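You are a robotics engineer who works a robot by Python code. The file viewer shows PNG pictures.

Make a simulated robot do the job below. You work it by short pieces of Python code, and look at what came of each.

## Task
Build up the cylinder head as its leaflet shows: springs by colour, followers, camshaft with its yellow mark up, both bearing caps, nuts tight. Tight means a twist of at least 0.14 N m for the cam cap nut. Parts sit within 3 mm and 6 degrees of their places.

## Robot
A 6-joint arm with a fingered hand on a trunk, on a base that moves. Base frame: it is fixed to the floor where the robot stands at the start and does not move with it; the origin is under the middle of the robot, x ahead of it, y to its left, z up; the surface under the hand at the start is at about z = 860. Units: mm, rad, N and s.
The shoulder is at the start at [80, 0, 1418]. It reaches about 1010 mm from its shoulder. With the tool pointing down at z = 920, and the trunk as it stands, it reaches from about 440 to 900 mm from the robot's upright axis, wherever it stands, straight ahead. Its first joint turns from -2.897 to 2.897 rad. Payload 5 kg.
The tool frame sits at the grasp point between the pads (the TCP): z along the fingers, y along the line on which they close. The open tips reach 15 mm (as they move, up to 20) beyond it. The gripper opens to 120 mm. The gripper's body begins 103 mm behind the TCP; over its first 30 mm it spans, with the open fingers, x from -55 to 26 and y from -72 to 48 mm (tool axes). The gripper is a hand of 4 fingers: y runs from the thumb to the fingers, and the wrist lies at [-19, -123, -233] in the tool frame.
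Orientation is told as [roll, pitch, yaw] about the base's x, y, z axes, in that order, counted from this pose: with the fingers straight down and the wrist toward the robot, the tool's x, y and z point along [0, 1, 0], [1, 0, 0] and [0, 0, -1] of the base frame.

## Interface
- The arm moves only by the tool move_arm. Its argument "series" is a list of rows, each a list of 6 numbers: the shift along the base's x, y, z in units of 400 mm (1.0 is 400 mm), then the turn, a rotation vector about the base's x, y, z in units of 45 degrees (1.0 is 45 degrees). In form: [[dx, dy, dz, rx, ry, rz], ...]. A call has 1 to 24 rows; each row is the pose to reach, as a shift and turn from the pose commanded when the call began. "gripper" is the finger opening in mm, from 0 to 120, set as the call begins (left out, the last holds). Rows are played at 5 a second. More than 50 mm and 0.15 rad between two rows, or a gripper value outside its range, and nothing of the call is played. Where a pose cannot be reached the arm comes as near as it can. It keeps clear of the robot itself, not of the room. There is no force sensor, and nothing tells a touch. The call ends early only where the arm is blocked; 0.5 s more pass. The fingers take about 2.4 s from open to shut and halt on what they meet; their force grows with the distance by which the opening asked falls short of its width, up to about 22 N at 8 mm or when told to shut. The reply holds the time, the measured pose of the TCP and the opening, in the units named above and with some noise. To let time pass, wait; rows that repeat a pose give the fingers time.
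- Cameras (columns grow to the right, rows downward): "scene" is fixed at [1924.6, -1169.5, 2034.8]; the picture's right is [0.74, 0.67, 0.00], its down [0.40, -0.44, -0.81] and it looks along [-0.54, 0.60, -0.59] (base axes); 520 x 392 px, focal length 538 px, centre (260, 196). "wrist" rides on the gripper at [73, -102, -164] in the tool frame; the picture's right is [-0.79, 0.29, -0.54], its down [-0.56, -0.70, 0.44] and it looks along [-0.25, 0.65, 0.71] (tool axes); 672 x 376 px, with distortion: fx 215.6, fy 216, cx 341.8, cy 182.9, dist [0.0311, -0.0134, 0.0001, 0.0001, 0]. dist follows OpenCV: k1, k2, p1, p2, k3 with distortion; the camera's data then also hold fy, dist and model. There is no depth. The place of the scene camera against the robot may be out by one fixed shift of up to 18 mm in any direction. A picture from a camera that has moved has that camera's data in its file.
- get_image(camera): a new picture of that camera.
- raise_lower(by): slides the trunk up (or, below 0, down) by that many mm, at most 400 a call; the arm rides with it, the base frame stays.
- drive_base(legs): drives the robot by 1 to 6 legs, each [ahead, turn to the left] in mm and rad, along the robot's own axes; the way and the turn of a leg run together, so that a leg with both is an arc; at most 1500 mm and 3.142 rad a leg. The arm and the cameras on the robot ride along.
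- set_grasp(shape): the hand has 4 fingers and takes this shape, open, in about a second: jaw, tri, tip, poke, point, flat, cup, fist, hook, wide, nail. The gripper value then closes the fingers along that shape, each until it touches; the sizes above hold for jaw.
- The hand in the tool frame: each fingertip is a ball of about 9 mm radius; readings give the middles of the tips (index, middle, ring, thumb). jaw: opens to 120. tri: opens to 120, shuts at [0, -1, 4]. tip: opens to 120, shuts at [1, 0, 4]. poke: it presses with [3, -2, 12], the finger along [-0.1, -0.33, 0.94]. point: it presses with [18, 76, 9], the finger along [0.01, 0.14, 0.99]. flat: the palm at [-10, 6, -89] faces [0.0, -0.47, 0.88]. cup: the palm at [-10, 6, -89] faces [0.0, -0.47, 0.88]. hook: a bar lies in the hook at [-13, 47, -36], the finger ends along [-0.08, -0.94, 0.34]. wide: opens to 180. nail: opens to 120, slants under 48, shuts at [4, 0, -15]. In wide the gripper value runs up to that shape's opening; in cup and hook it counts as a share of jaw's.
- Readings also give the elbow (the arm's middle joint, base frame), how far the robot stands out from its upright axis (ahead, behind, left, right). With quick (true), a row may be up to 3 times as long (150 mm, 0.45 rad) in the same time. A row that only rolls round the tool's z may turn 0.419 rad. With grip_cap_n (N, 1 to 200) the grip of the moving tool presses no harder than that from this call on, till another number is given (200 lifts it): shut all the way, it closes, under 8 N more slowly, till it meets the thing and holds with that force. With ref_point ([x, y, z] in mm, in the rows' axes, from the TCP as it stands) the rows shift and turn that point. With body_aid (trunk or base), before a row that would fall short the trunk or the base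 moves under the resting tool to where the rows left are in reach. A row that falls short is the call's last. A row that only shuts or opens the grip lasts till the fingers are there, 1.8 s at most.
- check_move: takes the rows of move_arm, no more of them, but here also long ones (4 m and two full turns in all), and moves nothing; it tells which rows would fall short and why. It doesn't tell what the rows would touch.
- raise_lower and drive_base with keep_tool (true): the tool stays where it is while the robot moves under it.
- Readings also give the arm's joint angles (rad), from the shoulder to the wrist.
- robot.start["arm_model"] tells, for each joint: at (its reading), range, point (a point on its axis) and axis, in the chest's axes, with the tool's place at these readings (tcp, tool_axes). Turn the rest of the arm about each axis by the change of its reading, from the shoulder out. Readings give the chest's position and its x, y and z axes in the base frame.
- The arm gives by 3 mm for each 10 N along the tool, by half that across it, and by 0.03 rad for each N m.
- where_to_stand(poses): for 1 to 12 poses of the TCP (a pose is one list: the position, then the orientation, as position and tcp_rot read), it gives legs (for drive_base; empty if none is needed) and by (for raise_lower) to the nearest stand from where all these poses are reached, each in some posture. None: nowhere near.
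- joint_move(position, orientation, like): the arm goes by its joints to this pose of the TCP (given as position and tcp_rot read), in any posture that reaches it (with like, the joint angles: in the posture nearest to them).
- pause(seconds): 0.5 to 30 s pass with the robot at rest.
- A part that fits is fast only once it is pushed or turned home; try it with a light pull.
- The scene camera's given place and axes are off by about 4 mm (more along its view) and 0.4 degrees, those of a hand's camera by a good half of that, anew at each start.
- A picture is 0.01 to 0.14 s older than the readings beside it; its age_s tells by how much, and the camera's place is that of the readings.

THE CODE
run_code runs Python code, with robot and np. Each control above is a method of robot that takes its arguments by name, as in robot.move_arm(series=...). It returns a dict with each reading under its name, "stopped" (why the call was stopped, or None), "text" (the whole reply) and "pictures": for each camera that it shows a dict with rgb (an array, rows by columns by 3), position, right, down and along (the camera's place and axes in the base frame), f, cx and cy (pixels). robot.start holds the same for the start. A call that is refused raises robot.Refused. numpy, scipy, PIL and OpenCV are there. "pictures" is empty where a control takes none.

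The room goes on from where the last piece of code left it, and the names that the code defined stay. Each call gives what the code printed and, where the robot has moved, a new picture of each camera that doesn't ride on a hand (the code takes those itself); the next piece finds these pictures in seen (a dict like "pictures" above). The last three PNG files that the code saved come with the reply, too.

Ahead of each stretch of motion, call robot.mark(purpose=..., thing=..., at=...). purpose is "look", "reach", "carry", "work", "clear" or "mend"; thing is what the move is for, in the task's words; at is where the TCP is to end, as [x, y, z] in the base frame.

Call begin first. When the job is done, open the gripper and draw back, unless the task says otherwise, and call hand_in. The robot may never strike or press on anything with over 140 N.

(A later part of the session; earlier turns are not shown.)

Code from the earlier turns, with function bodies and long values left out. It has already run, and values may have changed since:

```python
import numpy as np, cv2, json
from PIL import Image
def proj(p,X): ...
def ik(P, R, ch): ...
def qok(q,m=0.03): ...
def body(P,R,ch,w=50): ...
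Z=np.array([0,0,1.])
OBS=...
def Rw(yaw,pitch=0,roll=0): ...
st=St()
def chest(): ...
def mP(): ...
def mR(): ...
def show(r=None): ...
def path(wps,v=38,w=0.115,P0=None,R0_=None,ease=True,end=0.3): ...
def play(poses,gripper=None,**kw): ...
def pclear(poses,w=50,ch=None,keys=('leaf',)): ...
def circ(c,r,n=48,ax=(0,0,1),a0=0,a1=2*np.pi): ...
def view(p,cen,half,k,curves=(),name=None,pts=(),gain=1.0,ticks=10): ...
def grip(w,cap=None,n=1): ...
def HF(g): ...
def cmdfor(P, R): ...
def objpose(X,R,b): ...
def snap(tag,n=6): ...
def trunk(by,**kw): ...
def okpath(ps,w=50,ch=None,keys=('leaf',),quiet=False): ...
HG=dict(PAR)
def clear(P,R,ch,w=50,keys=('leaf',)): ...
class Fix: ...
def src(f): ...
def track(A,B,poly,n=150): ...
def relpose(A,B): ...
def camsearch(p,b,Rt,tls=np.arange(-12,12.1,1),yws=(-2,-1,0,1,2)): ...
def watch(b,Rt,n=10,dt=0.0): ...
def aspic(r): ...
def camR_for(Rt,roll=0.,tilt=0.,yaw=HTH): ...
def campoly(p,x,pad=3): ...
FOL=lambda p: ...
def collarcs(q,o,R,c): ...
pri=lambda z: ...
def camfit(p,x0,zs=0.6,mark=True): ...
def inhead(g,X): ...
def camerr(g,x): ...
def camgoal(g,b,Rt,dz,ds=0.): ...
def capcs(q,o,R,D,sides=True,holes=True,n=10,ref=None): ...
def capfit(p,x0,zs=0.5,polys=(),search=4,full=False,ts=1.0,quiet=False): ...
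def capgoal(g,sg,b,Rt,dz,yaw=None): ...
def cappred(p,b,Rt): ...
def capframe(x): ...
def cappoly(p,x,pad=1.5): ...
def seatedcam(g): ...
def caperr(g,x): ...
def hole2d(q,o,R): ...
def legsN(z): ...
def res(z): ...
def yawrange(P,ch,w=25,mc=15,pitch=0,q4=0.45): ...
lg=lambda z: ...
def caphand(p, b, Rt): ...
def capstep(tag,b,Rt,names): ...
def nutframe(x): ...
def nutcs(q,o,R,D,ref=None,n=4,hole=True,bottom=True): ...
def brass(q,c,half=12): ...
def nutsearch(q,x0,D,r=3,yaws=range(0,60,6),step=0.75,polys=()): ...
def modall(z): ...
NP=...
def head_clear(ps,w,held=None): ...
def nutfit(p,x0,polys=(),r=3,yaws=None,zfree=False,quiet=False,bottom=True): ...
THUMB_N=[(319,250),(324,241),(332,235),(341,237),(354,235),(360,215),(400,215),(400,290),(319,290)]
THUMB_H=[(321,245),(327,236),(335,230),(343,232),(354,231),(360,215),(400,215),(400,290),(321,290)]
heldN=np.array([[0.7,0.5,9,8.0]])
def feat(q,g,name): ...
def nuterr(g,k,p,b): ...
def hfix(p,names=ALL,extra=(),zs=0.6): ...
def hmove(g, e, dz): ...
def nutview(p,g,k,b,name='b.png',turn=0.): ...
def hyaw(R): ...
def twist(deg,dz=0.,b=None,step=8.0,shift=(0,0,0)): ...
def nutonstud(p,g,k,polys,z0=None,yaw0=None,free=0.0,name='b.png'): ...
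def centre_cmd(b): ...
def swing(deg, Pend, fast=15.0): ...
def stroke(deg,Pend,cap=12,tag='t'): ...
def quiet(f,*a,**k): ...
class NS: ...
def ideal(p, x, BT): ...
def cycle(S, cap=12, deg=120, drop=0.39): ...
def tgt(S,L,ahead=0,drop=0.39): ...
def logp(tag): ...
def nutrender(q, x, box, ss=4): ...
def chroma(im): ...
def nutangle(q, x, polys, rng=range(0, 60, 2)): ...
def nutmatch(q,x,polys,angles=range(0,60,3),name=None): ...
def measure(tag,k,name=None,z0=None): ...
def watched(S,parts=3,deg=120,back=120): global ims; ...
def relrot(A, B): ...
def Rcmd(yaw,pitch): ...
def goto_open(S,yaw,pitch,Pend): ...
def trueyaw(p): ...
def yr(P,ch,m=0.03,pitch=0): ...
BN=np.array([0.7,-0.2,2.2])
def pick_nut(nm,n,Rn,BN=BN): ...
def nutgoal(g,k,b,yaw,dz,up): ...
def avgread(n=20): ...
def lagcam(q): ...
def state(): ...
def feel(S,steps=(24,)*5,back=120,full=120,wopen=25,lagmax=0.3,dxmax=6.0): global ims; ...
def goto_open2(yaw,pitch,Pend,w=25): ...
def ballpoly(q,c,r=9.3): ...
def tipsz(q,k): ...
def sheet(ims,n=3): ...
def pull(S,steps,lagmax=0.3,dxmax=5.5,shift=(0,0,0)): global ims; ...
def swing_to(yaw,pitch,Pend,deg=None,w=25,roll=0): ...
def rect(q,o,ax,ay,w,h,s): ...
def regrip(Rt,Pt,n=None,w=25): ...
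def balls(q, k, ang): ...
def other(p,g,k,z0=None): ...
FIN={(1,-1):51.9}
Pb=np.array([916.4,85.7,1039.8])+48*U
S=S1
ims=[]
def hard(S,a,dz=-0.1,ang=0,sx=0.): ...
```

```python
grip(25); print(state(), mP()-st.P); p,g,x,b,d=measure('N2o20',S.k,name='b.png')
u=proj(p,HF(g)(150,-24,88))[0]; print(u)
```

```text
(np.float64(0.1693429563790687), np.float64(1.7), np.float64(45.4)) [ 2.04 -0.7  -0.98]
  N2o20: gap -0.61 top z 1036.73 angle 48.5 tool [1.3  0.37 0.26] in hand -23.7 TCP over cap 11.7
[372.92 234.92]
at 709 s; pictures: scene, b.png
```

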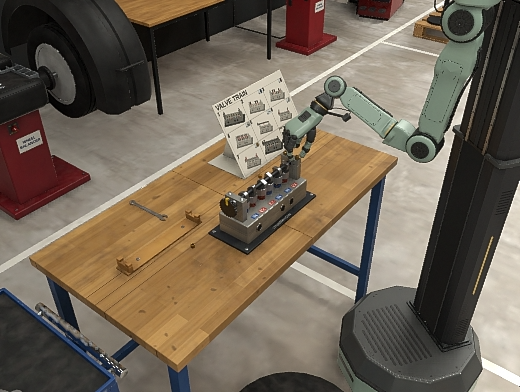

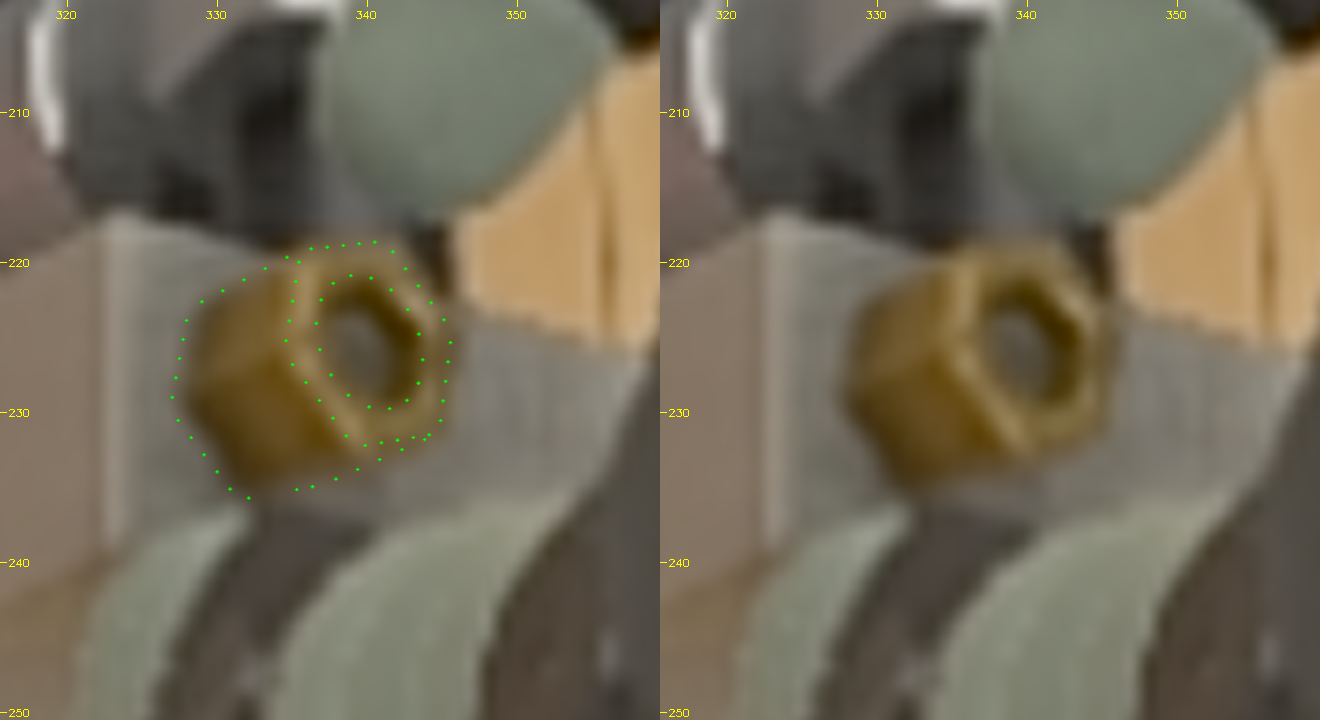

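```python
FIN[(1,1)]=48.5
Rt=Rw(280,-4,-2); Pt=Pb+[0.0,0,-0.2]-0.7*np.r_[Rt[:2,0],0]
regrip(Rt,Pt); p,g,x,b,d=measure('N2s21',S.k,name='b.png'); S.i=21; print('lag',state(),tipsz(p,S.k))
```

```text
N2s21: gap -0.24 top z 1036.95 angle 50.8 tool [ 1.43 -0.8   1.44] in hand 10.6 TCP over cap 13.2
lag (np.float64(0.12968335876331594), np.float64(1.7), np.float64(45.4)) [array([-23.4,   2.1,   9.6]), array([21.6, -4.2,  9.1])]
at 710 s; pictures: scene, b.png
```

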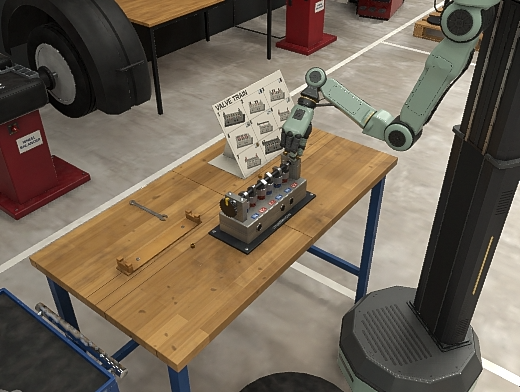

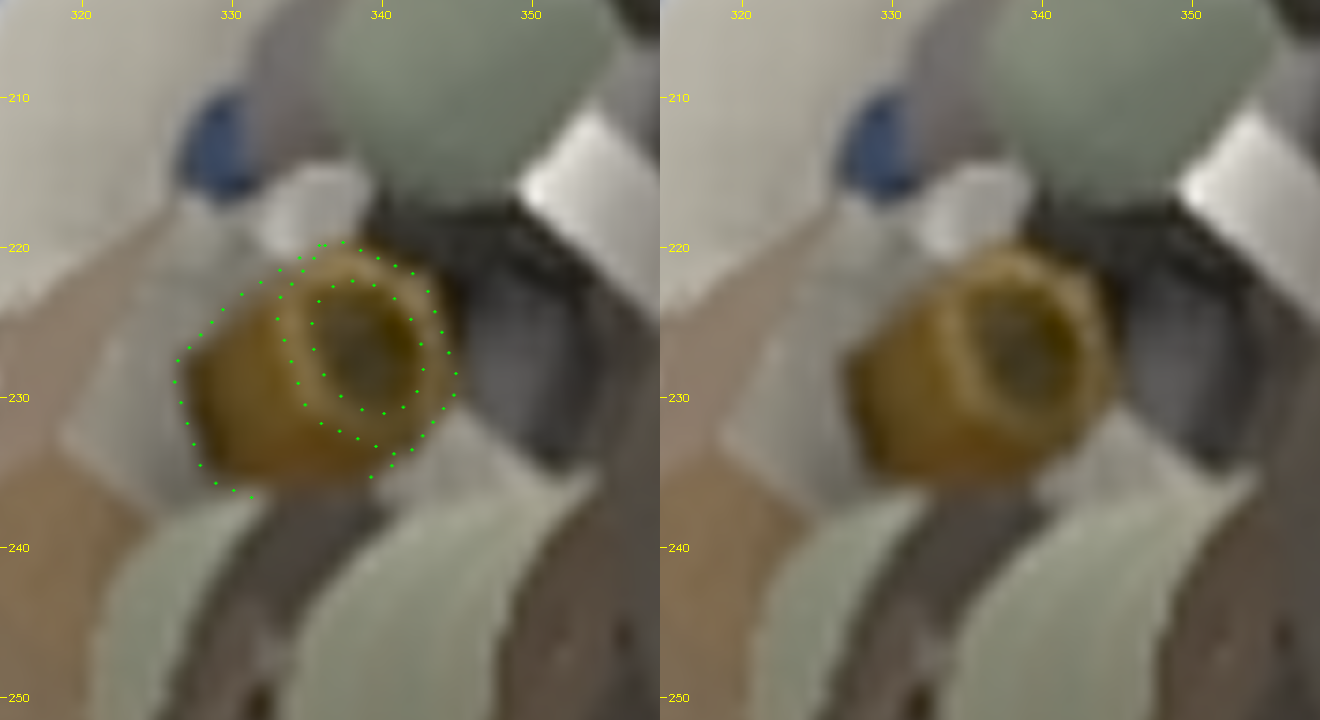

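```python
ims=[]; grip(0,cap=200); q=logp('N2c21'); print('    ',balls(q,S.k,49.5)); S.pull=0
def hard(S,a,dz=-0.1,ang=0,sx=0.,xc=1.5):
    play(twist(-a,0,b=np.array([xc,0,0]),shift=np.array([-0.01*a,0,dz])+sx*np.r_[st.R[:2,0],0])); S.pull=getattr(S,'pull',0)+a; q=logp(f'{S.nm}p{S.i}_{S.pull}'); print('    ',balls(q,S.k,ang),'dx',round(state()[1],1)); sheet(ims,3); return q
q=hard(S,24,-0.1,49.5)
```

```text
N2c21 tips [ 2.3 11.1  4.5] [ -1.1 -14.2   2.9] w 6.7 yaw 279.84 yaw err -0.16 err [ 1.5  1.2 -1.9]
     [(287.1, 11.9, 'u', 0.5, 'z', 8.7), (107.5, 13.7, 'u', 0.5, 'z', 8.5)]
N2p21_24 tips [ 4.6 10.9  4.5] [ -4.4 -14.4   3.2] w 6.4 yaw 256.12 yaw err 0.12 err [ 3.6 -0.1  0.1]
     [(280.2, 12.0, 'u', 1.9, 'z', 9.9), (91.7, 14.9, 'u', 4.6, 'z', 9.6)] dx 9.0
at 713 s; pictures: scene, a.png
```

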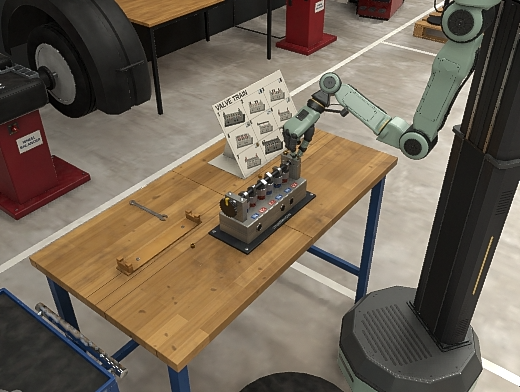

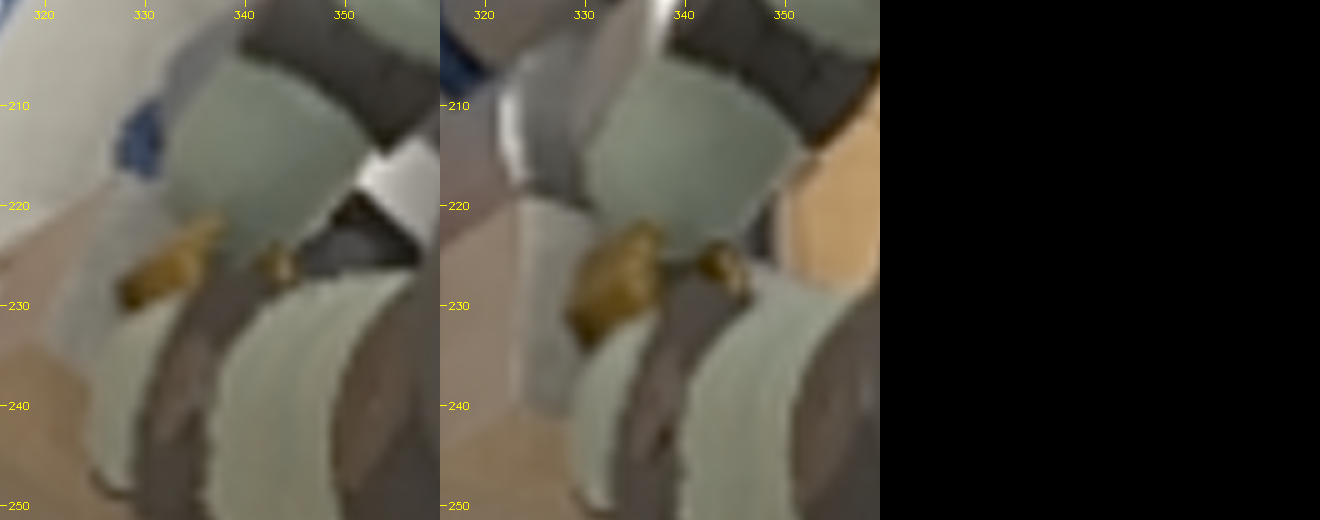

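```python
q=hard(S,5,-0.3,49.5,sx=-1.2)
```

```text
N2p21_29 tips [8.3 9.9 4.5] [ -1.6 -14.3   3.1] w 6.7 yaw 251.2 yaw err 0.2 err [2.2 1.3 0.1]
     [(281.3, 11.1, 'u', 1.6, 'z', 9.6), (87.6, 15.3, 'u', 5.7, 'z', 9.6)] dx 9.9
at 714 s; pictures: scene, a.png
```

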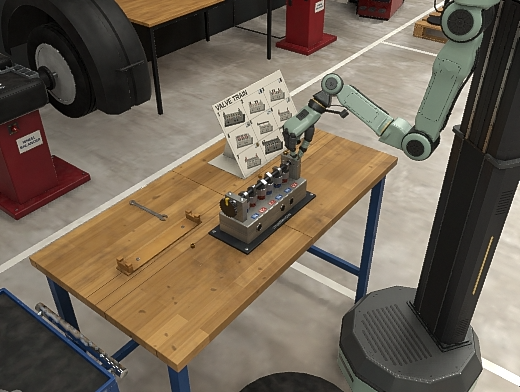

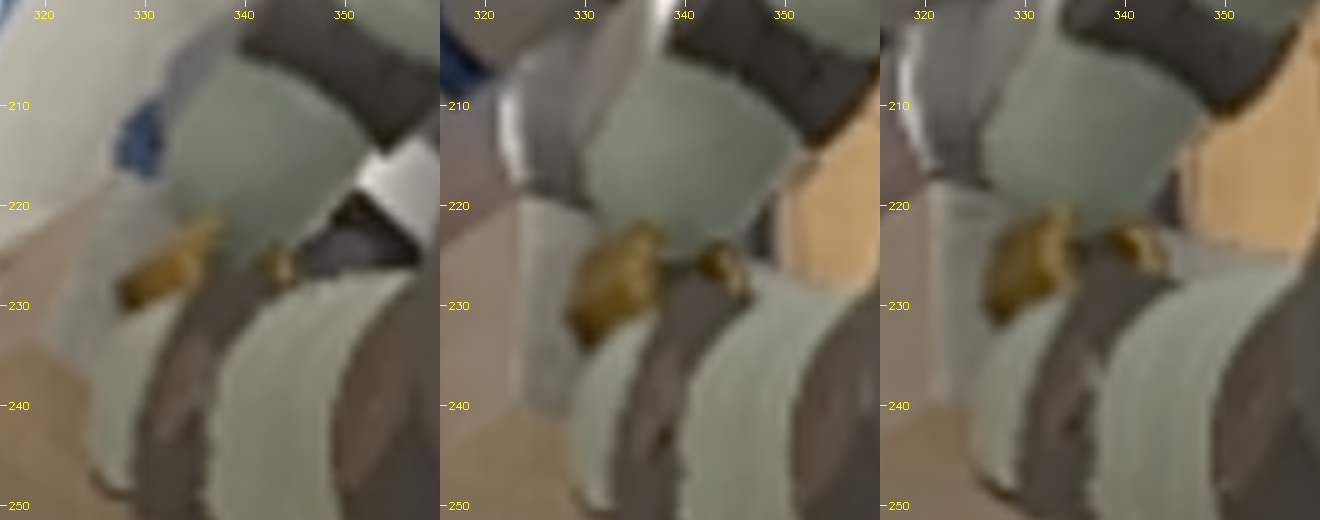

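```python
A=st.pics[-1]; grip(25); print(state(), mP()-st.P); p,g,x,b,d=measure('N2o21',S.k,name='b.png'); print('spring-back',relrot(A,p))
```

```text
(np.float64(0.19531470465670964), np.float64(1.7), np.float64(45.5)) [ 1.6  -0.75 -0.2 ]
  N2o21: gap -0.75 top z 1036.64 angle 48.7 tool [ 2.59 -1.22  2.19] in hand -22.5 TCP over cap 13.5
spring-back (array([ 0.34,  1.36, -0.38]), array([ 0.09,  0.08, -0.08]), np.float64(0.053512060309373055), 400)
at 716 s; pictures: scene, b.png
```

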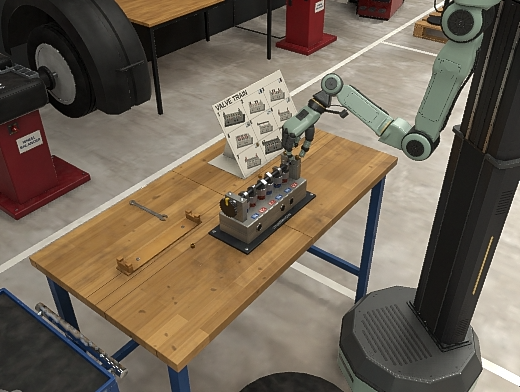

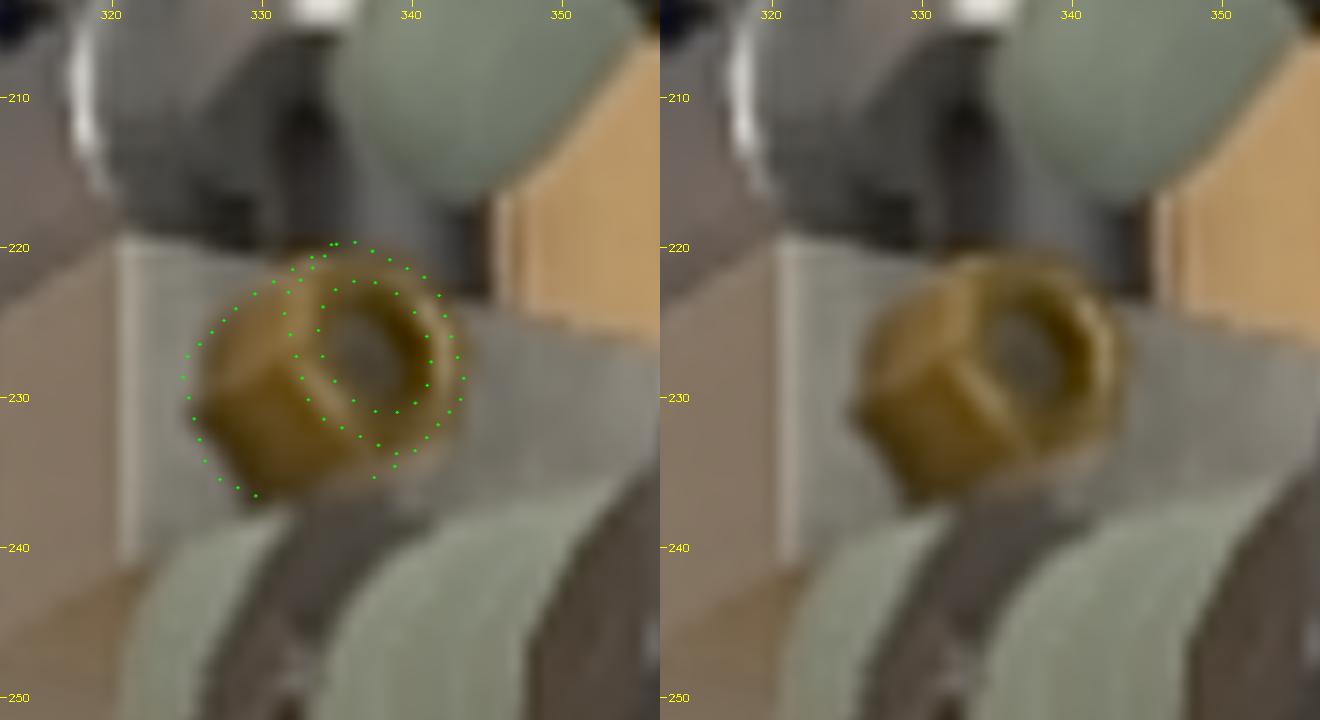

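```python
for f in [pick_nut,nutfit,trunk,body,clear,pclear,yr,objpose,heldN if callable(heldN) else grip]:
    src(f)
print(NP, OBS.keys(), chest())
```

```text
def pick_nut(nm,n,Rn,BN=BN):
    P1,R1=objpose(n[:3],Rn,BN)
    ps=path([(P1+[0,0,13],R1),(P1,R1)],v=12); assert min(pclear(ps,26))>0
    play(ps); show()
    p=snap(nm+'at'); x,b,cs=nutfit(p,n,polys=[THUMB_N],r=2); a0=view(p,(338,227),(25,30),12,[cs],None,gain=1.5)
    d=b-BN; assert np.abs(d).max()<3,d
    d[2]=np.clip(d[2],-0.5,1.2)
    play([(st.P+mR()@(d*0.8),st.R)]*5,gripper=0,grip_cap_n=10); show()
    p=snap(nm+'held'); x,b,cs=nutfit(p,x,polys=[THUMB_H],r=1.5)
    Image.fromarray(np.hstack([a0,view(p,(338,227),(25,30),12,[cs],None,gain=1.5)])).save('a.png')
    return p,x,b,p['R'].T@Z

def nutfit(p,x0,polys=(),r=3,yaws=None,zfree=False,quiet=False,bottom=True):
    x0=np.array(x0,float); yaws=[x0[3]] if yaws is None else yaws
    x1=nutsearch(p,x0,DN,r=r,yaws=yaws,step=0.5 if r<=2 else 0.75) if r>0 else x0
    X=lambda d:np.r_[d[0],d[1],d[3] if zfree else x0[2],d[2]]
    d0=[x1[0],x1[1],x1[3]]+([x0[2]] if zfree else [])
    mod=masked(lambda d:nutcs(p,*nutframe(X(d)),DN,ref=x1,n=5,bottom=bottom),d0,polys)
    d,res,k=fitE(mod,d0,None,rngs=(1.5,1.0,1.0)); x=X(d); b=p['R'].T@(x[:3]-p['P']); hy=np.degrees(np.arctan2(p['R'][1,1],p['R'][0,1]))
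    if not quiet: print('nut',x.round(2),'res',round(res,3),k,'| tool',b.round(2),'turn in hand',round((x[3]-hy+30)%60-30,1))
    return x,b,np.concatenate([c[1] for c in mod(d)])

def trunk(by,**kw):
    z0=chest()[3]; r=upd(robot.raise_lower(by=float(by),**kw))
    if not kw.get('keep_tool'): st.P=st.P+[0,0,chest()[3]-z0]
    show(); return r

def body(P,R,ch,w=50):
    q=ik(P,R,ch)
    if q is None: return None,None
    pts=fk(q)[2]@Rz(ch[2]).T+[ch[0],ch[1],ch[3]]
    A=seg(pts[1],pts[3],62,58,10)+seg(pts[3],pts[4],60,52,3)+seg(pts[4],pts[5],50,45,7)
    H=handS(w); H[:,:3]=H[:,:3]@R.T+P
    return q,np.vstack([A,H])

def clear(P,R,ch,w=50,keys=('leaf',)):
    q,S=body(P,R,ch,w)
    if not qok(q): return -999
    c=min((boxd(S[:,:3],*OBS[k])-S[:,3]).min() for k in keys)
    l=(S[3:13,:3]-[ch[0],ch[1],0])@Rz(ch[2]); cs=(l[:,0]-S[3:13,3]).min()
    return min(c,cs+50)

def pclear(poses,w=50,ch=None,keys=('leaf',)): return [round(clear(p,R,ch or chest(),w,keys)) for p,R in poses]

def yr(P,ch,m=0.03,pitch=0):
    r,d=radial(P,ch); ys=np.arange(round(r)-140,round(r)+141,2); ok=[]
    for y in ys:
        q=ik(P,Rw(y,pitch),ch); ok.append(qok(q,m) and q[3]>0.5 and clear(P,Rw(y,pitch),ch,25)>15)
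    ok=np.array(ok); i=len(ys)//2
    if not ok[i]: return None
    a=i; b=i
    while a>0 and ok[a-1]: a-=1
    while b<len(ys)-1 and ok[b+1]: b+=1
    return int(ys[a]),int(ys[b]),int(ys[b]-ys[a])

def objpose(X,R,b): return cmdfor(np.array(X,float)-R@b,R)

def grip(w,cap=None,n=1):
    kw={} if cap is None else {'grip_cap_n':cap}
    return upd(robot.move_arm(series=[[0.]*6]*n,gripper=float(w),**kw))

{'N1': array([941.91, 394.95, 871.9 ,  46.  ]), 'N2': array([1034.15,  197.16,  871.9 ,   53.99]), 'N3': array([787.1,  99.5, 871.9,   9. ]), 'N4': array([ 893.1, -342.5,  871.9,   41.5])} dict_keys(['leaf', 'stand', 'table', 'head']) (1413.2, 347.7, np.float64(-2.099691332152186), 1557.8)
at 716 s; pictures: none, as the robot has not moved
```

```python
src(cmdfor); print(OBS['leaf'],OBS['stand'])
n3=NP['N3']; C=[]
for q_ in st.pics[118:]:
    v=n3[:3]-np.array(q_['position'])
    if v@np.array(q_['along'])>0:
        u=proj(q_,n3[:3])[0]
        if 15<u[0]<315 and 15<u[1]<360: C.append((q_['id'],q_['tag'],round(np.linalg.norm(v)),u.round()))
print(len(C)); print(sorted(C,key=lambda a:a[2])[:12])
```

```text
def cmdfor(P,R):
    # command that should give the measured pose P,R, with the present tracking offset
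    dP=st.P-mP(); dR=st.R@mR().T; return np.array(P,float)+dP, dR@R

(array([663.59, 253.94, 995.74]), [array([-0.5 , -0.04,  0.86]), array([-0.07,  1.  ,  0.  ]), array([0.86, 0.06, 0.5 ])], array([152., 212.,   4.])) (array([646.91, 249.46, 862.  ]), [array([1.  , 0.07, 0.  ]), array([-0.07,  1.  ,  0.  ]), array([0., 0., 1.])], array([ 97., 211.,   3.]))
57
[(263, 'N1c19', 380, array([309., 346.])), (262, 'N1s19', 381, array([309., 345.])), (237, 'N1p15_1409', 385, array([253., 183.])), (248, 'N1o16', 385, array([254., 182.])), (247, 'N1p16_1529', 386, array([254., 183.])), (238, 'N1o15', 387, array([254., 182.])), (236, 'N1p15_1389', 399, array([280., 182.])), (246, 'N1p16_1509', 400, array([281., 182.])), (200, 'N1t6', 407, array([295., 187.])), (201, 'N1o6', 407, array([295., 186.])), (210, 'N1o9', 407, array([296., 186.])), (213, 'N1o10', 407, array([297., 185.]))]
at 716 s; pictures: none, as the robot has not moved
```

```python
c0=chest()
for tz in (1480,1460):
    ch=(c0[0],c0[1],c0[2],tz)
    for yaw in (249,259,269,279,289,299,309,319):
        row=[]
        for rol in (0,-6,-12):
            R=Rw(yaw,0,rol); P=n3[:3]+[0,0,3]; q=ik(P,R,ch)
            row.append((round(clear(P,R,ch,24,('leaf',))),round(clear(P,R,ch,24,('head',))),round(clear(P+[0,0,30],R,ch,26,('leaf',))),None if q is None else round(q[3],2)))
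        print(tz,yaw,row)
for tz in (1460,1470,1480,1490):
    ch=(c0[0],c0[1],c0[2],tz); print(tz,[yr(HF(HG)(-150,sb*24,z),ch) for sb in (1,-1) for z in (99,)])
xs=[]
for i in (237,248,247,238,236,246,200,201,210,213):
    q_=st.pics[i]; gg=quiet(hfix,q_); x_,b_,cs=nutfit(q_,n3,r=4,yaws=range(0,60,10),quiet=True)
    xs.append(np.r_[x_[:2]-[gg['hx']-HG['hx'],gg['hy']-HG['hy']],x_[3]%60])
print(np.round(xs,1))
```

```text
1480 249 [(4, 66, 18, np.float64(1.12)), (4, 57, 19, np.float64(1.23)), (4, 48, 19, np.float64(1.31))]
1480 259 [(7, 74, 21, np.float64(1.01)), (7, 63, 21, np.float64(1.13)), (7, 52, 22, np.float64(1.24))]
1480 269 [(10, 72, 24, np.float64(0.87)), (10, 61, 24, np.float64(1.02)), (10, 51, 25, np.float64(1.15))]
1480 279 [(13, 67, 27, np.float64(0.69)), (13, 57, 27, np.float64(0.89)), (13, 47, 28, np.float64(1.03))]
1480 289 [(17, 58, 30, np.float64(0.41)), (17, 54, 30, np.float64(0.72)), (16, 44, 30, np.float64(0.9))]
1480 299 [(-999, -999, 27, None), (13, 48, 27, np.float64(0.48)), (13, 41, 26, np.float64(0.73))]
1480 309 [(-999, -999, -999, None), (-999, -999, 24, None), (10, 39, 24, np.float64(0.48))]
1480 319 [(-999, -999, -999, None), (-999, -999, -999, None), (-999, -999, 21, None)]
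1460 249 [(4, 66, 18, np.float64(1.18)), (4, 57, 19, np.float64(1.29)), (4, 48, 19, np.float64(1.37))]
1460 259 [(7, 74, 21, np.float64(1.08)), (7, 63, 21, np.float64(1.2)), (7, 52, 22, np.float64(1.3))]
1460 269 [(10, 72, 24, np.float64(0.95)), (10, 61, 24, np.float64(1.09)), (10, 51, 25, np.float64(1.21))]
1460 279 [(13, 67, 27, np.float64(0.79)), (13, 57, 27, np.float64(0.97)), (13, 47, 28, np.float64(1.1))]
1460 289 [(17, 58, 30, np.float64(0.59)), (17, 54, 30, np.float64(0.82)), (16, 44, 30, np.float64(0.98))]
1460 299 [(-999, -999, 27, None), (13, 48, 27, np.float64(0.63)), (13, 41, 26, np.float64(0.83))]
1460 309 [(-999, -999, -999, None), (-999, -999, 24, None), (10, 39, 24, np.float64(0.63))]
1460 319 [(-999, -999, -999, None), (-999, -999, -999, None), (-999, -999, 21, None)]
1460 [(150, 328, 178), (137, 335, 198)]
1470 [(148, 332, 184), (133, 335, 202)]
1480 [(146, 338, 192), (129, 333, 204)]
1490 [(142, 354, 212), (121, 331, 210)]
Traceback (most recent call last):
  File "code254", line 14, in <module>
    q_=st.pics[i]; gg=quiet(hfix,q_); x_,b_,cs=nutfit(q_,n3,r=4,yaws=range(0,60,10),quiet=True)
                                               ~~~~~~^^^^^^^^^^^^^^^^^^^^^^^^^^^^^^^^^^^^^^^^^^
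  File "code154", line 9, in nutfit
    x1=nutsearch(p,x0,DN,r=r,yaws=yaws,step=0.5 if r<=2 else 0.75) if r>0 else x0
       ~~~~~~~~~^^^^^^^^^^^^^^^^^^^^^^^^^^^^^^^^^^^^^^^^^^^^^^^^^^
  File "code151", line 23, in nutsearch
    xx=np.array(x0,float); xx[:2]+=[dx,dy]; xx[3]=yw; cs=nutcs(q,*nutframe(xx),D,n=3); sc=escore(q,q,[(c[1],c[2]) for c in cs]).mean()
                                                         ~~~~~^^^^^^^^^^^^^^^^^^^^^^^
  File "code151", line 13, in nutcs
    if hole: out.append(C(q,o,rh,16,ax=R[:,2]))
                        ~^^^^^^^^^^^^^^^^^^^^^
TypeError: 'list' object is not callable
at 716 s; pictures: none, as the robot has not moved
```

```python
import linecache,re
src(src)
hits=[]
for k,v in linecache.cache.items():
    if k.startswith('code') and len(v)>2:
        L=v[2]
        for i,l in enumerate(L):
            if re.match(r'\s*(def C\(|C\s*=\s*lambda)',l): hits.append((k,i,''.join(L[i:i+5])))
for h in hits: print(h[0],h[1]); print(h[2])
```

```text
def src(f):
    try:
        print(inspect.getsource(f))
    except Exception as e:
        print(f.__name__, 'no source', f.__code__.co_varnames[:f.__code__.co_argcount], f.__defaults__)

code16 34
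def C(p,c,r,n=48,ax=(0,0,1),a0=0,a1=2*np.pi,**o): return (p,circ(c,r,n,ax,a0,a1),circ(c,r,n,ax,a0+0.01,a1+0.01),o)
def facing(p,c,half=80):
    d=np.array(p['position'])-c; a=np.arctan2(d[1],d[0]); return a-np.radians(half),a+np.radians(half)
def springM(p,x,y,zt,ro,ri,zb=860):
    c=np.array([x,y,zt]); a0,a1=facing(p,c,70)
at 716 s; pictures: none, as the robot has not moved
```

```python
def C(p,c,r,n=48,ax=(0,0,1),a0=0,a1=2*np.pi,**o): return (p,circ(c,r,n,ax,a0,a1),circ(c,r,n,ax,a0+0.01,a1+0.01),o)
defs={}
for k,v in linecache.cache.items():
    if k.startswith('code') and len(v)>2:
        for l in v[2]:
            m=re.match(r'def (\w+)\(',l)
            if m: defs.setdefault(m.group(1),[]).append(k)
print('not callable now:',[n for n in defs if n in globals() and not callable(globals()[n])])
print('redefined lately:',{n:v for n,v in defs.items() if len(v)>1 and int(v[-1][4:])>=192 and int(v[0][4:])<192})
xs=[]
for i in (237,248,247,238,236,246,200,201,210,213):
    q_=st.pics[i]; gg=quiet(hfix,q_); x_,b_,cs=nutfit(q_,n3,r=4,yaws=range(0,60,10),quiet=True)
    xs.append(np.r_[x_[:2]-[gg['hx']-HG['hx'],gg['hy']-HG['hy']],x_[3]%60])
print(np.round(xs,1))
Image.fromarray(np.hstack([view(st.pics[i],proj(st.pics[i],n3[:3])[0],(12,12),16,[],None,gain=1.3) for i in (237,246,210)])).save('a.png')
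```

```text
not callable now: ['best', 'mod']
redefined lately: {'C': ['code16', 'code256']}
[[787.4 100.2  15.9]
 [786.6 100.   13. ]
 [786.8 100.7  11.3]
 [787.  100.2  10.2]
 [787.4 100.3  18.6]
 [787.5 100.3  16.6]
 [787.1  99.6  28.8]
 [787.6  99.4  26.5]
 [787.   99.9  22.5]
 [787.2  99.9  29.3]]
at 716 s; pictures: a.png
```

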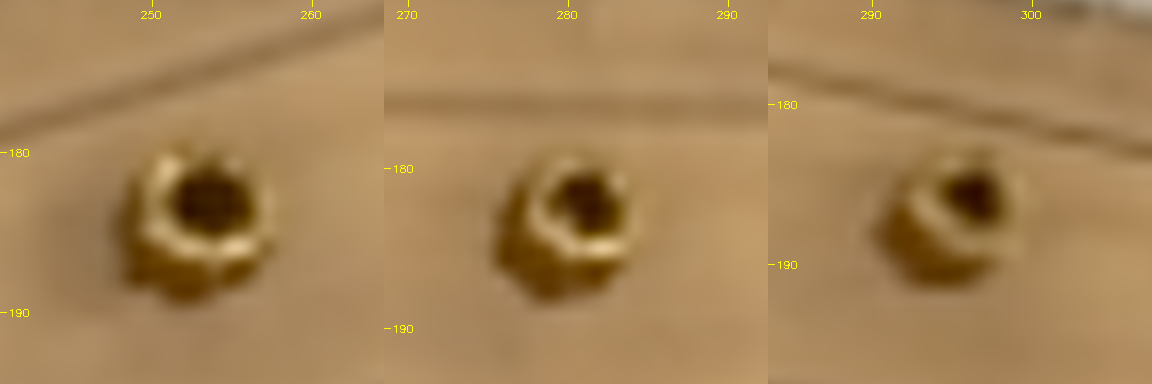

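```python
n3=np.array([787.1,100.0,871.9,18.]); Rn=Rw(276,0)
Ph=n3[:3]+[0,0,36]+(st.P-mP())*[1,1,0]; dzT=-82
P0=st.P.copy(); Pup=Ph-[0,0,dzT]
ps=path([(P0+[0,0,22],Rw(252,-3,-1)),(np.array([930,90,1082.]),Rw(258,-1.5)),(np.array([840,97,1062.]),Rw(270,0)),(Pup,Rn)],v=38)
okpath(ps,25); print(head_clear(ps,25)); assert all(qok(ik(a,b_,chest())) for a,b_ in ps)
c0=chest(); print([round(clear(Pup+[0,0,t],Rn,(c0[0],c0[1],c0[2],c0[3]+t),26,('leaf','head'))) for t in (0,-30,-60,dzT)])
```

```text
rows 9 clear 68 q4min 0.9 q6min -1.81 maxdq 0.2
[5, 23, 31, 30, 46, 66, 84, 83, 82]
[68, 53, 37, 26]
at 716 s; pictures: none, as the robot has not moved
```

```python
robot.mark(purpose='reach',thing='cam cap nut',at=[787.,100.,875.])
play(ps); trunk(dzT)
p=snap('N3hover'); x,b,cs=nutfit(p,n3,polys=[THUMB_N],r=5,yaws=range(0,60,10)); a=nutmatch(p,x,[THUMB_N],angles=range(0,60,5))[0]; print('flats',a)
u=proj(p,x[:3])[0]; Image.fromarray(np.hstack([view(p,u,(20,20),15,[cs],None,gain=1.4),view(p,u,(20,20),15,[],None,gain=1.4)])).save('a.png')
Image.fromarray(cv2.resize(p['rgb'],None,fx=2,fy=2,interpolation=cv2.INTER_CUBIC)).save('b.png')
```

```text
t 719.5 stop None pos [787.4, 101.3, 907.7] rot [ -0.23   0.11 -84.22] w 24.6 err [1.9  0.55 0.7 ] [ 0.09  0.24 -0.22] chest [1413.2  348.4   -2.1 1474.9]
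  tips [[1.6, 22.4, 4.5], [-11.1, -3.9, -55.7], [-33.3, -9.1, -65.7], [0.0, -23.2, 3.8]] q [0.949, 0.658, 0.0, 0.918, 0.644, -1.58, -1.576]
nut [787.91  99.7  871.9    8.2 ] res 0.159 55 | tool [ 0.48  1.72 35.79] turn in hand -27.6
flats 10.85722846861495
at 720 s; pictures: scene, a.png, b.png
```

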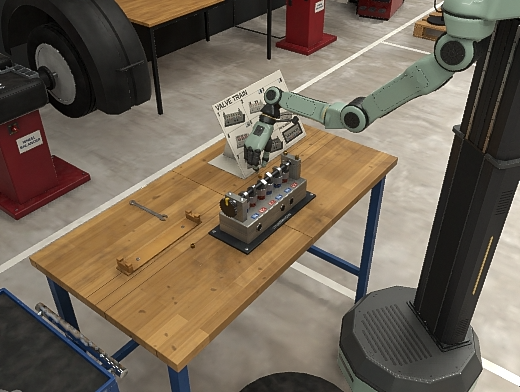

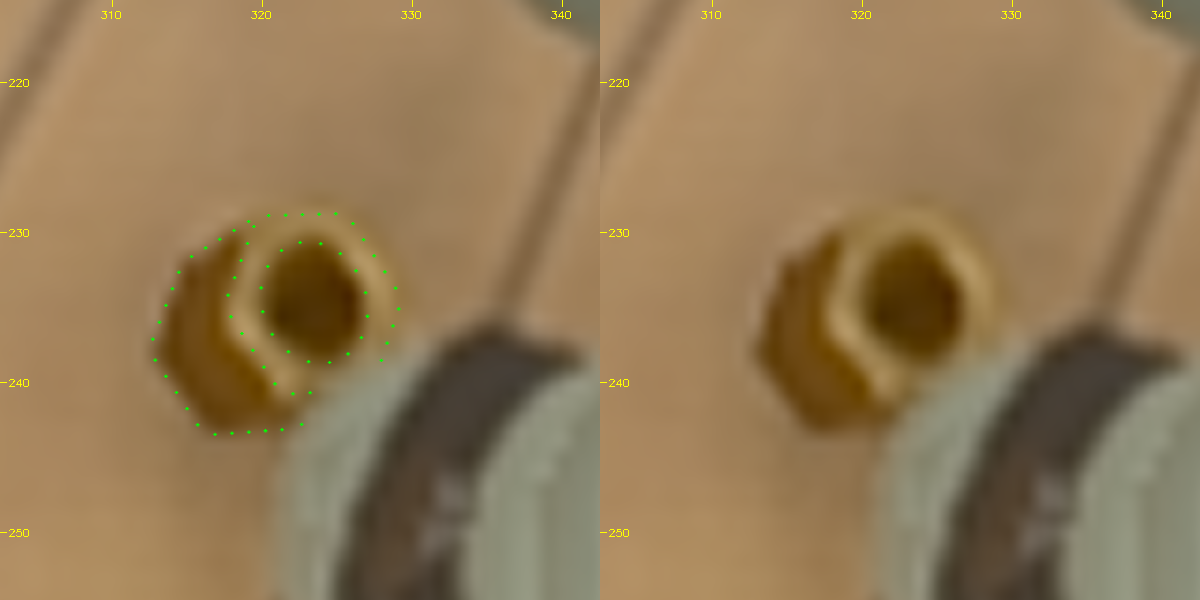

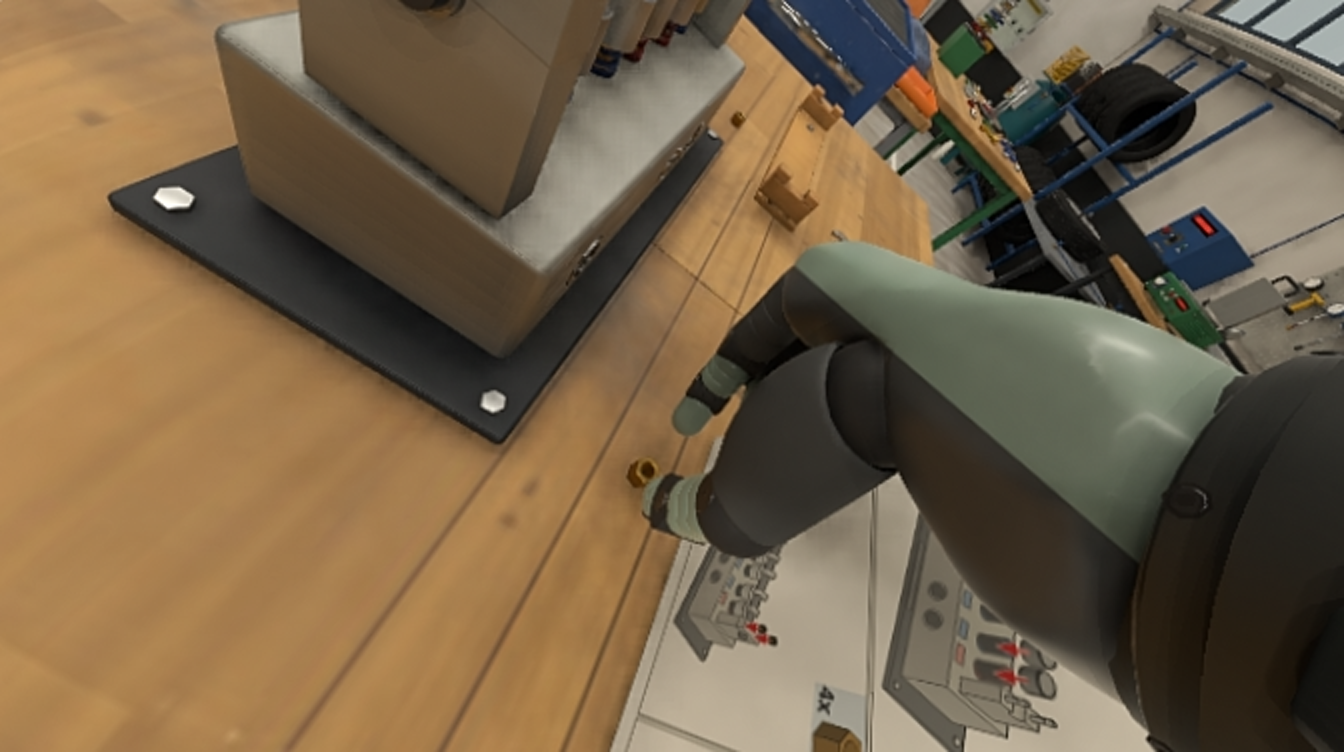

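```python
gg=hfix(p); print(HG['hx'],HG['hy'],HG['hz'])
for tag in ('N2hover','N1hover','N1at','N1held','N2held'):
    L=[q_ for q_ in st.pics if q_['tag']==tag]
    for q_ in L: print(tag,q_['P'],np.array(q_['tips'])[[0,3]].tolist())
for yaw,rol in ((290,-2),(293,-4),(296,-6)):
    R=Rw(yaw,0,rol); P=x[:3]+[0,0,3.5]; print(yaw,rol,ik(P,R,chest()).round(2),clear(P,R,chest(),26,('leaf','stand')).round(1))
print(BN)
```

```text
res [('N3hover', 28, 0.1)]
head [953.54, -62.04, 945.36, 3.91]
952.75 -61.3 946.1
N2hover [1036.   198.7  907.5] [[0.9, 21.7, 4.3], [0.2, -22.6, 4.4]]
N1hover [944.8 396.2 903.7] [[0.7, 21.4, 5.7], [0.9, -23.4, 2.9]]
N1at [941.9 395.7 877. ] [[0.7, 21.4, 5.7], [1.7, -21.6, 3.1]]
N1held [943.2 397.  877.4] [[2.6, 9.2, 4.9], [0.0, -17.4, 3.5]]
N2held [1032.4  196.6  874.7] [[2.2, 14.4, 4.5], [-0.7, -12.9, 2.5]]
290 -2 [ 0.94  0.79  0.    0.57  0.63 -1.52 -1.91] 17.2
293 -4 [ 0.94  0.78  0.    0.6   0.63 -1.54 -1.96] 16.0
296 -6 [ 0.94  0.77  0.    0.62  0.64 -1.55 -2.02] 14.8
[ 0.7 -0.2  2.2]
at 720 s; pictures: none, as the robot has not moved
```

```python
n3=np.r_[x[:3],9.5]; Rn=Rw(293,0,-4)
P1,R1=objpose(n3[:3],Rn,np.array([0.7,-0.3,3.2]))
ps=path([(P1+[0,0,13],R1),(P1,R1)],v=12); okpath(ps,26); assert min(pclear(ps,26))>0 and all(qok(ik(a,b_,chest())) for a,b_ in ps)
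play(ps); show()
p=snap('N3at'); x,b,cs=nutfit(p,n3,polys=[THUMB_N],r=2); Image.fromarray(np.hstack([view(p,(338,227),(22,26),13,[cs],None,gain=1.5),view(p,(338,227),(22,26),13,[],None,gain=1.5)])).save('a.png')
```

```text
rows 7 clear 13 q4min 0.54 q6min -1.6 maxdq 0.11
t 721.4 stop None pos [787.7, 98.4, 875.7] rot [ -3.84  -0.11 -66.69] w 25.0 err [ 2.02 -0.29  1.26] [0.05 0.05 0.08] chest [1413.7  348.5   -2.1 1475. ]
  tips [[1.6, 22.4, 4.5], [-11.1, -3.9, -55.7], [-33.3, -9.1, -65.7], [0.0, -23.2, 3.8]] q [0.935, 0.787, 0.0, 0.581, 0.635, -1.536, -1.97]
nut [787.21  99.94 871.9   12.23] res 0.209 56 | tool [ 0.41 -1.61  3.78] turn in hand 18.9
at 721 s; pictures: scene, a.png
```

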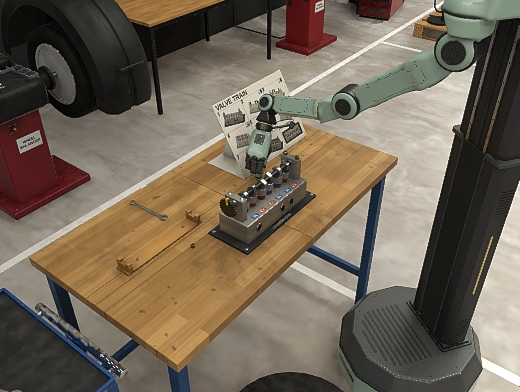

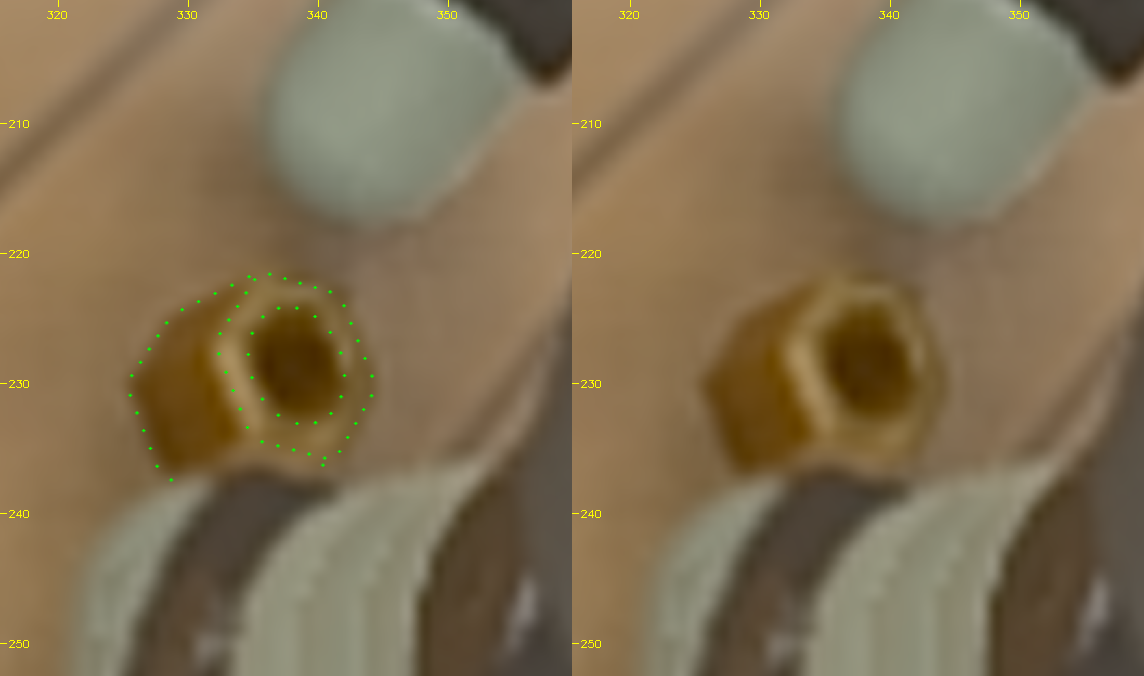

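```python
dd=b-np.array([0.7,-0.8,3.0]); print(dd)
play([(st.P+mR()@(dd*0.8),st.R)]*5,gripper=0,grip_cap_n=10); show()
p=snap('N3held'); x,b,cs=nutfit(p,x,polys=[THUMB_H],r=1.5,yaws=[x[3]-15,x[3]-8,x[3]])
Image.fromarray(np.hstack([view(p,(338,227),(22,26),13,[cs],None,gain=1.5),view(p,(338,227),(22,26),13,[],None,gain=1.5)])).save('a.png')
```

```text
[-0.29 -0.81  0.78]
t 722.9 stop None pos [786.2, 99.5, 876.6] rot [ -4.01  -0.34 -66.81] w 4.7 err [1.03 0.32 2.77] [-0.23  0.11 -0.03] chest [1413.6  348.3   -2.1 1474.9]
  tips [[1.8, 13.9, 5.9], [-10.5, -5.5, -61.7], [-33.4, -8.2, -71.3], [0.0, -12.8, 3.1]] q [0.939, 0.796, 0.0, 0.565, 0.639, -1.531, -1.977]
nut [787.25  98.63 871.9    7.31] res 0.188 36 | tool [0.95 1.18 4.65] turn in hand 14.1
at 723 s; pictures: scene, a.png
```

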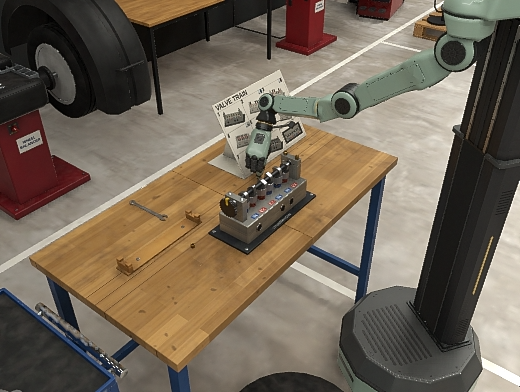

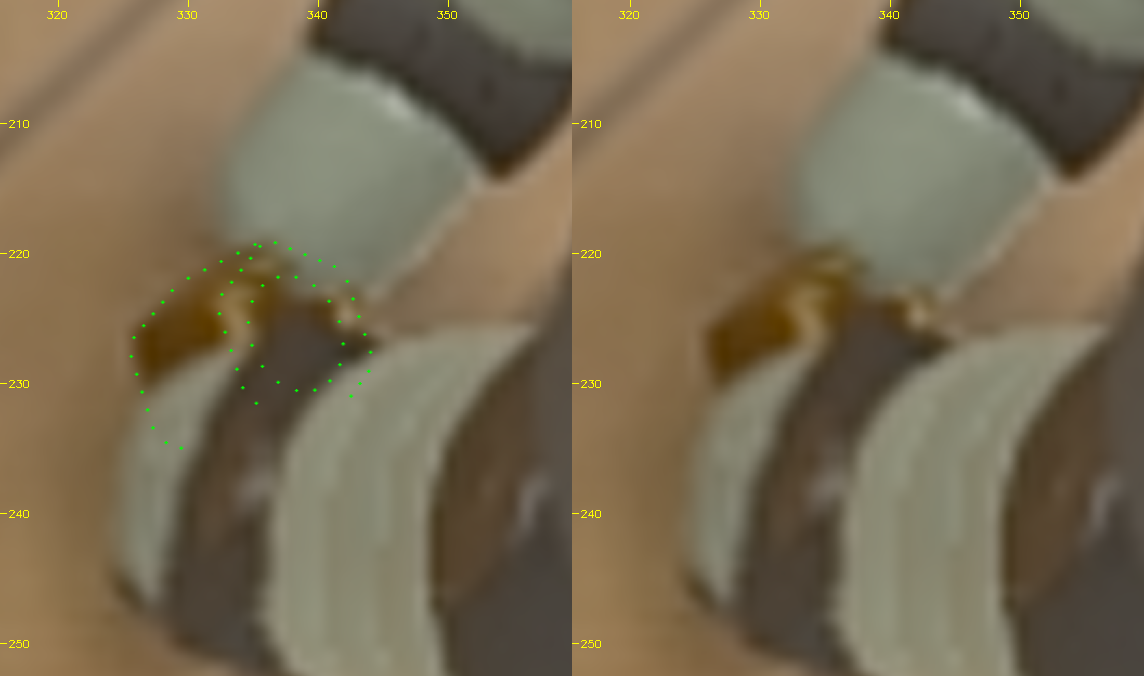

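```python
bN=b.copy(); upN=p['R'].T@Z; xheld=x.copy(); pheld=p
robot.mark(purpose='carry',thing='cam cap nut',at=[float(v) for v in HF(HG)(-150,24,100)])
trunk(20)
p=snap('N3up'); x0=np.r_[p['P']+p['R']@bN,hyaw(p['R'])+13]; x,b,cs=nutfit(p,x0,polys=[THUMB_H],r=1.0)
Image.fromarray(np.hstack([view(pheld,(338,227),(22,26),13,[],None,gain=1.5),view(p,(338,227),(22,26),13,[cs],None,gain=1.5)])).save('a.png')
print(yr(HF(HG)(-150,24,99),chest()))
```

```text
t 723.9 stop None pos [787.3, 97.8, 893.1] rot [ -3.84   0.06 -66.81] w 4.5 err [ 2.13 -1.38 -2.63] [ 0.21  0.11 -0.03] chest [1413.3  346.4   -2.1 1496.8]
  tips [[2.9, 12.7, 6.1], [-11.5, -2.8, -69.0], [-33.4, -5.0, -78.5], [0.4, -12.8, 4.4]] q [0.937, 0.792, 0.0, 0.565, 0.634, -1.525, -1.977]
nut [788.42  97.81 888.39 307.98] res 0.19 37 | tool [1.35 0.44 4.63] turn in hand 14.8
(140, 354, 214)
at 724 s; pictures: scene, a.png
```

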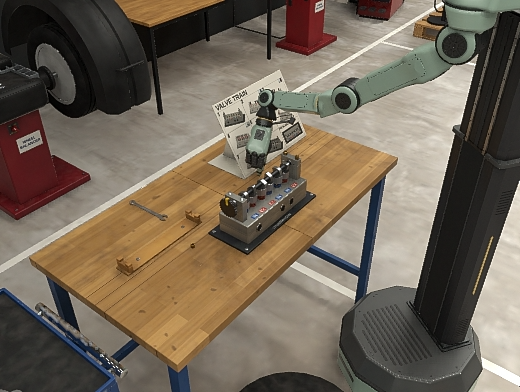

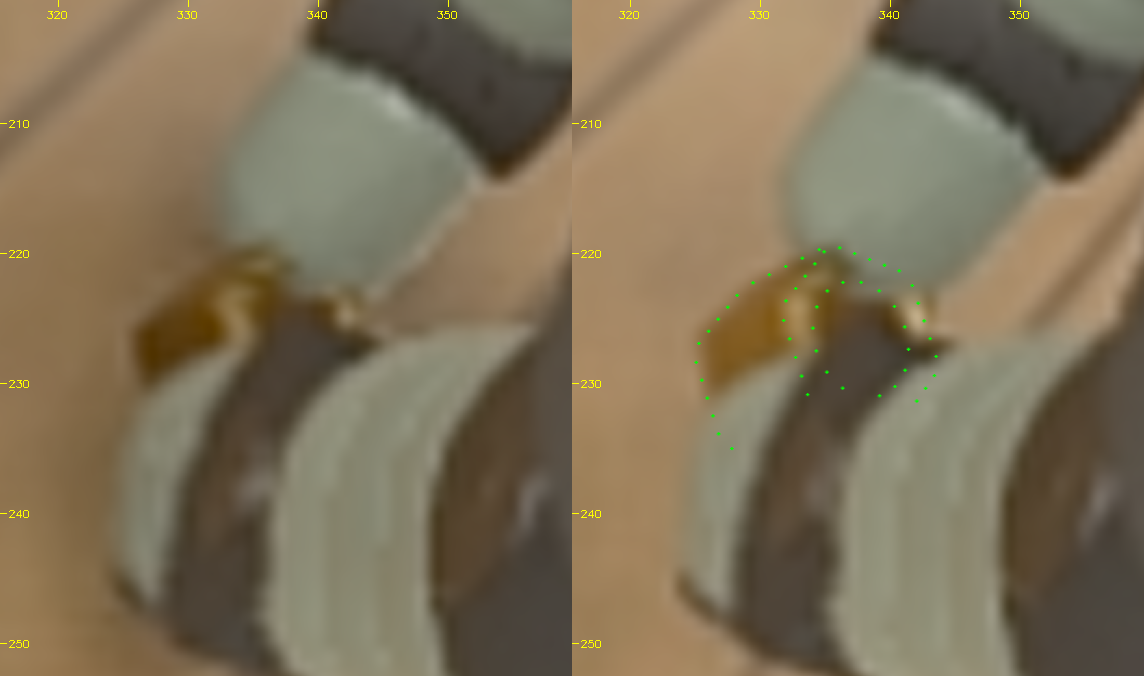

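```python
bN=np.array([1.2,0.6,5.0]); KS=(-1,1)
Pg,Rg=nutgoal(HG,KS,bN,318,8,upN); print(Pg,hyaw(Rg),ik(Pg,Rg,chest()).round(2))
P0=st.P.copy()
ps=path([(P0+[6,-2,70],None),(np.array([822,62,1050.]),Rw(296,0,-4)),(np.array([900,-50,1095.]),Rw(305,0,-4)),(Pg+[-10,14,24],Rw(316,0,-4)),(Pg,Rg)],v=42)
okpath(ps,12); print(head_clear(ps,12,heldN if not callable(heldN) else heldN(bN))); print(all(qok(ik(a,b_,chest())) for a,b_ in ps))
```

```text
[ 983.99 -208.09 1061.4 ] 318.0438322949127 [ 0.35  0.72  0.    1.19  0.69 -1.87 -1.51]
rows 15 clear -999 q4min 0.63 q6min -2.04 maxdq 0.17
[56, 57, 66, 68, 67, 65, 61, 57, 55, 52, 49, 47, 35, 17, 6]
False
at 724 s; pictures: none, as the robot has not moved
```

```python
ps=path([(P0+[6,-2,70],None),(np.array([820,55,1045.]),Rw(294,0,-4)),(np.array([890,-70,1082.]),Rw(300,0,-4)),(Pg+[-12,16,18],Rw(313,0,-4)),(Pg,Rg)],v=42)
okpath(ps,12); print(head_clear(ps,12,heldN)); print([ik(a,b_,chest())[5].round(2) for a,b_ in ps]); print(heldN)
```

```text
rows 14 clear 32 q4min 0.64 q6min -1.96 maxdq 0.18
[56, 57, 67, 70, 68, 67, 59, 51, 43, 40, 37, 29, 14, 6]
[np.float64(-1.58), np.float64(-1.67), np.float64(-1.79), np.float64(-1.87), np.float64(-1.93), np.float64(-1.95), np.float64(-1.96), np.float64(-1.95), np.float64(-1.94), np.float64(-1.92), np.float64(-1.91), np.float64(-1.9), np.float64(-1.88), np.float64(-1.87)]
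[[0.7 0.5 9.  8. ]]
at 724 s; pictures: none, as the robot has not moved
```

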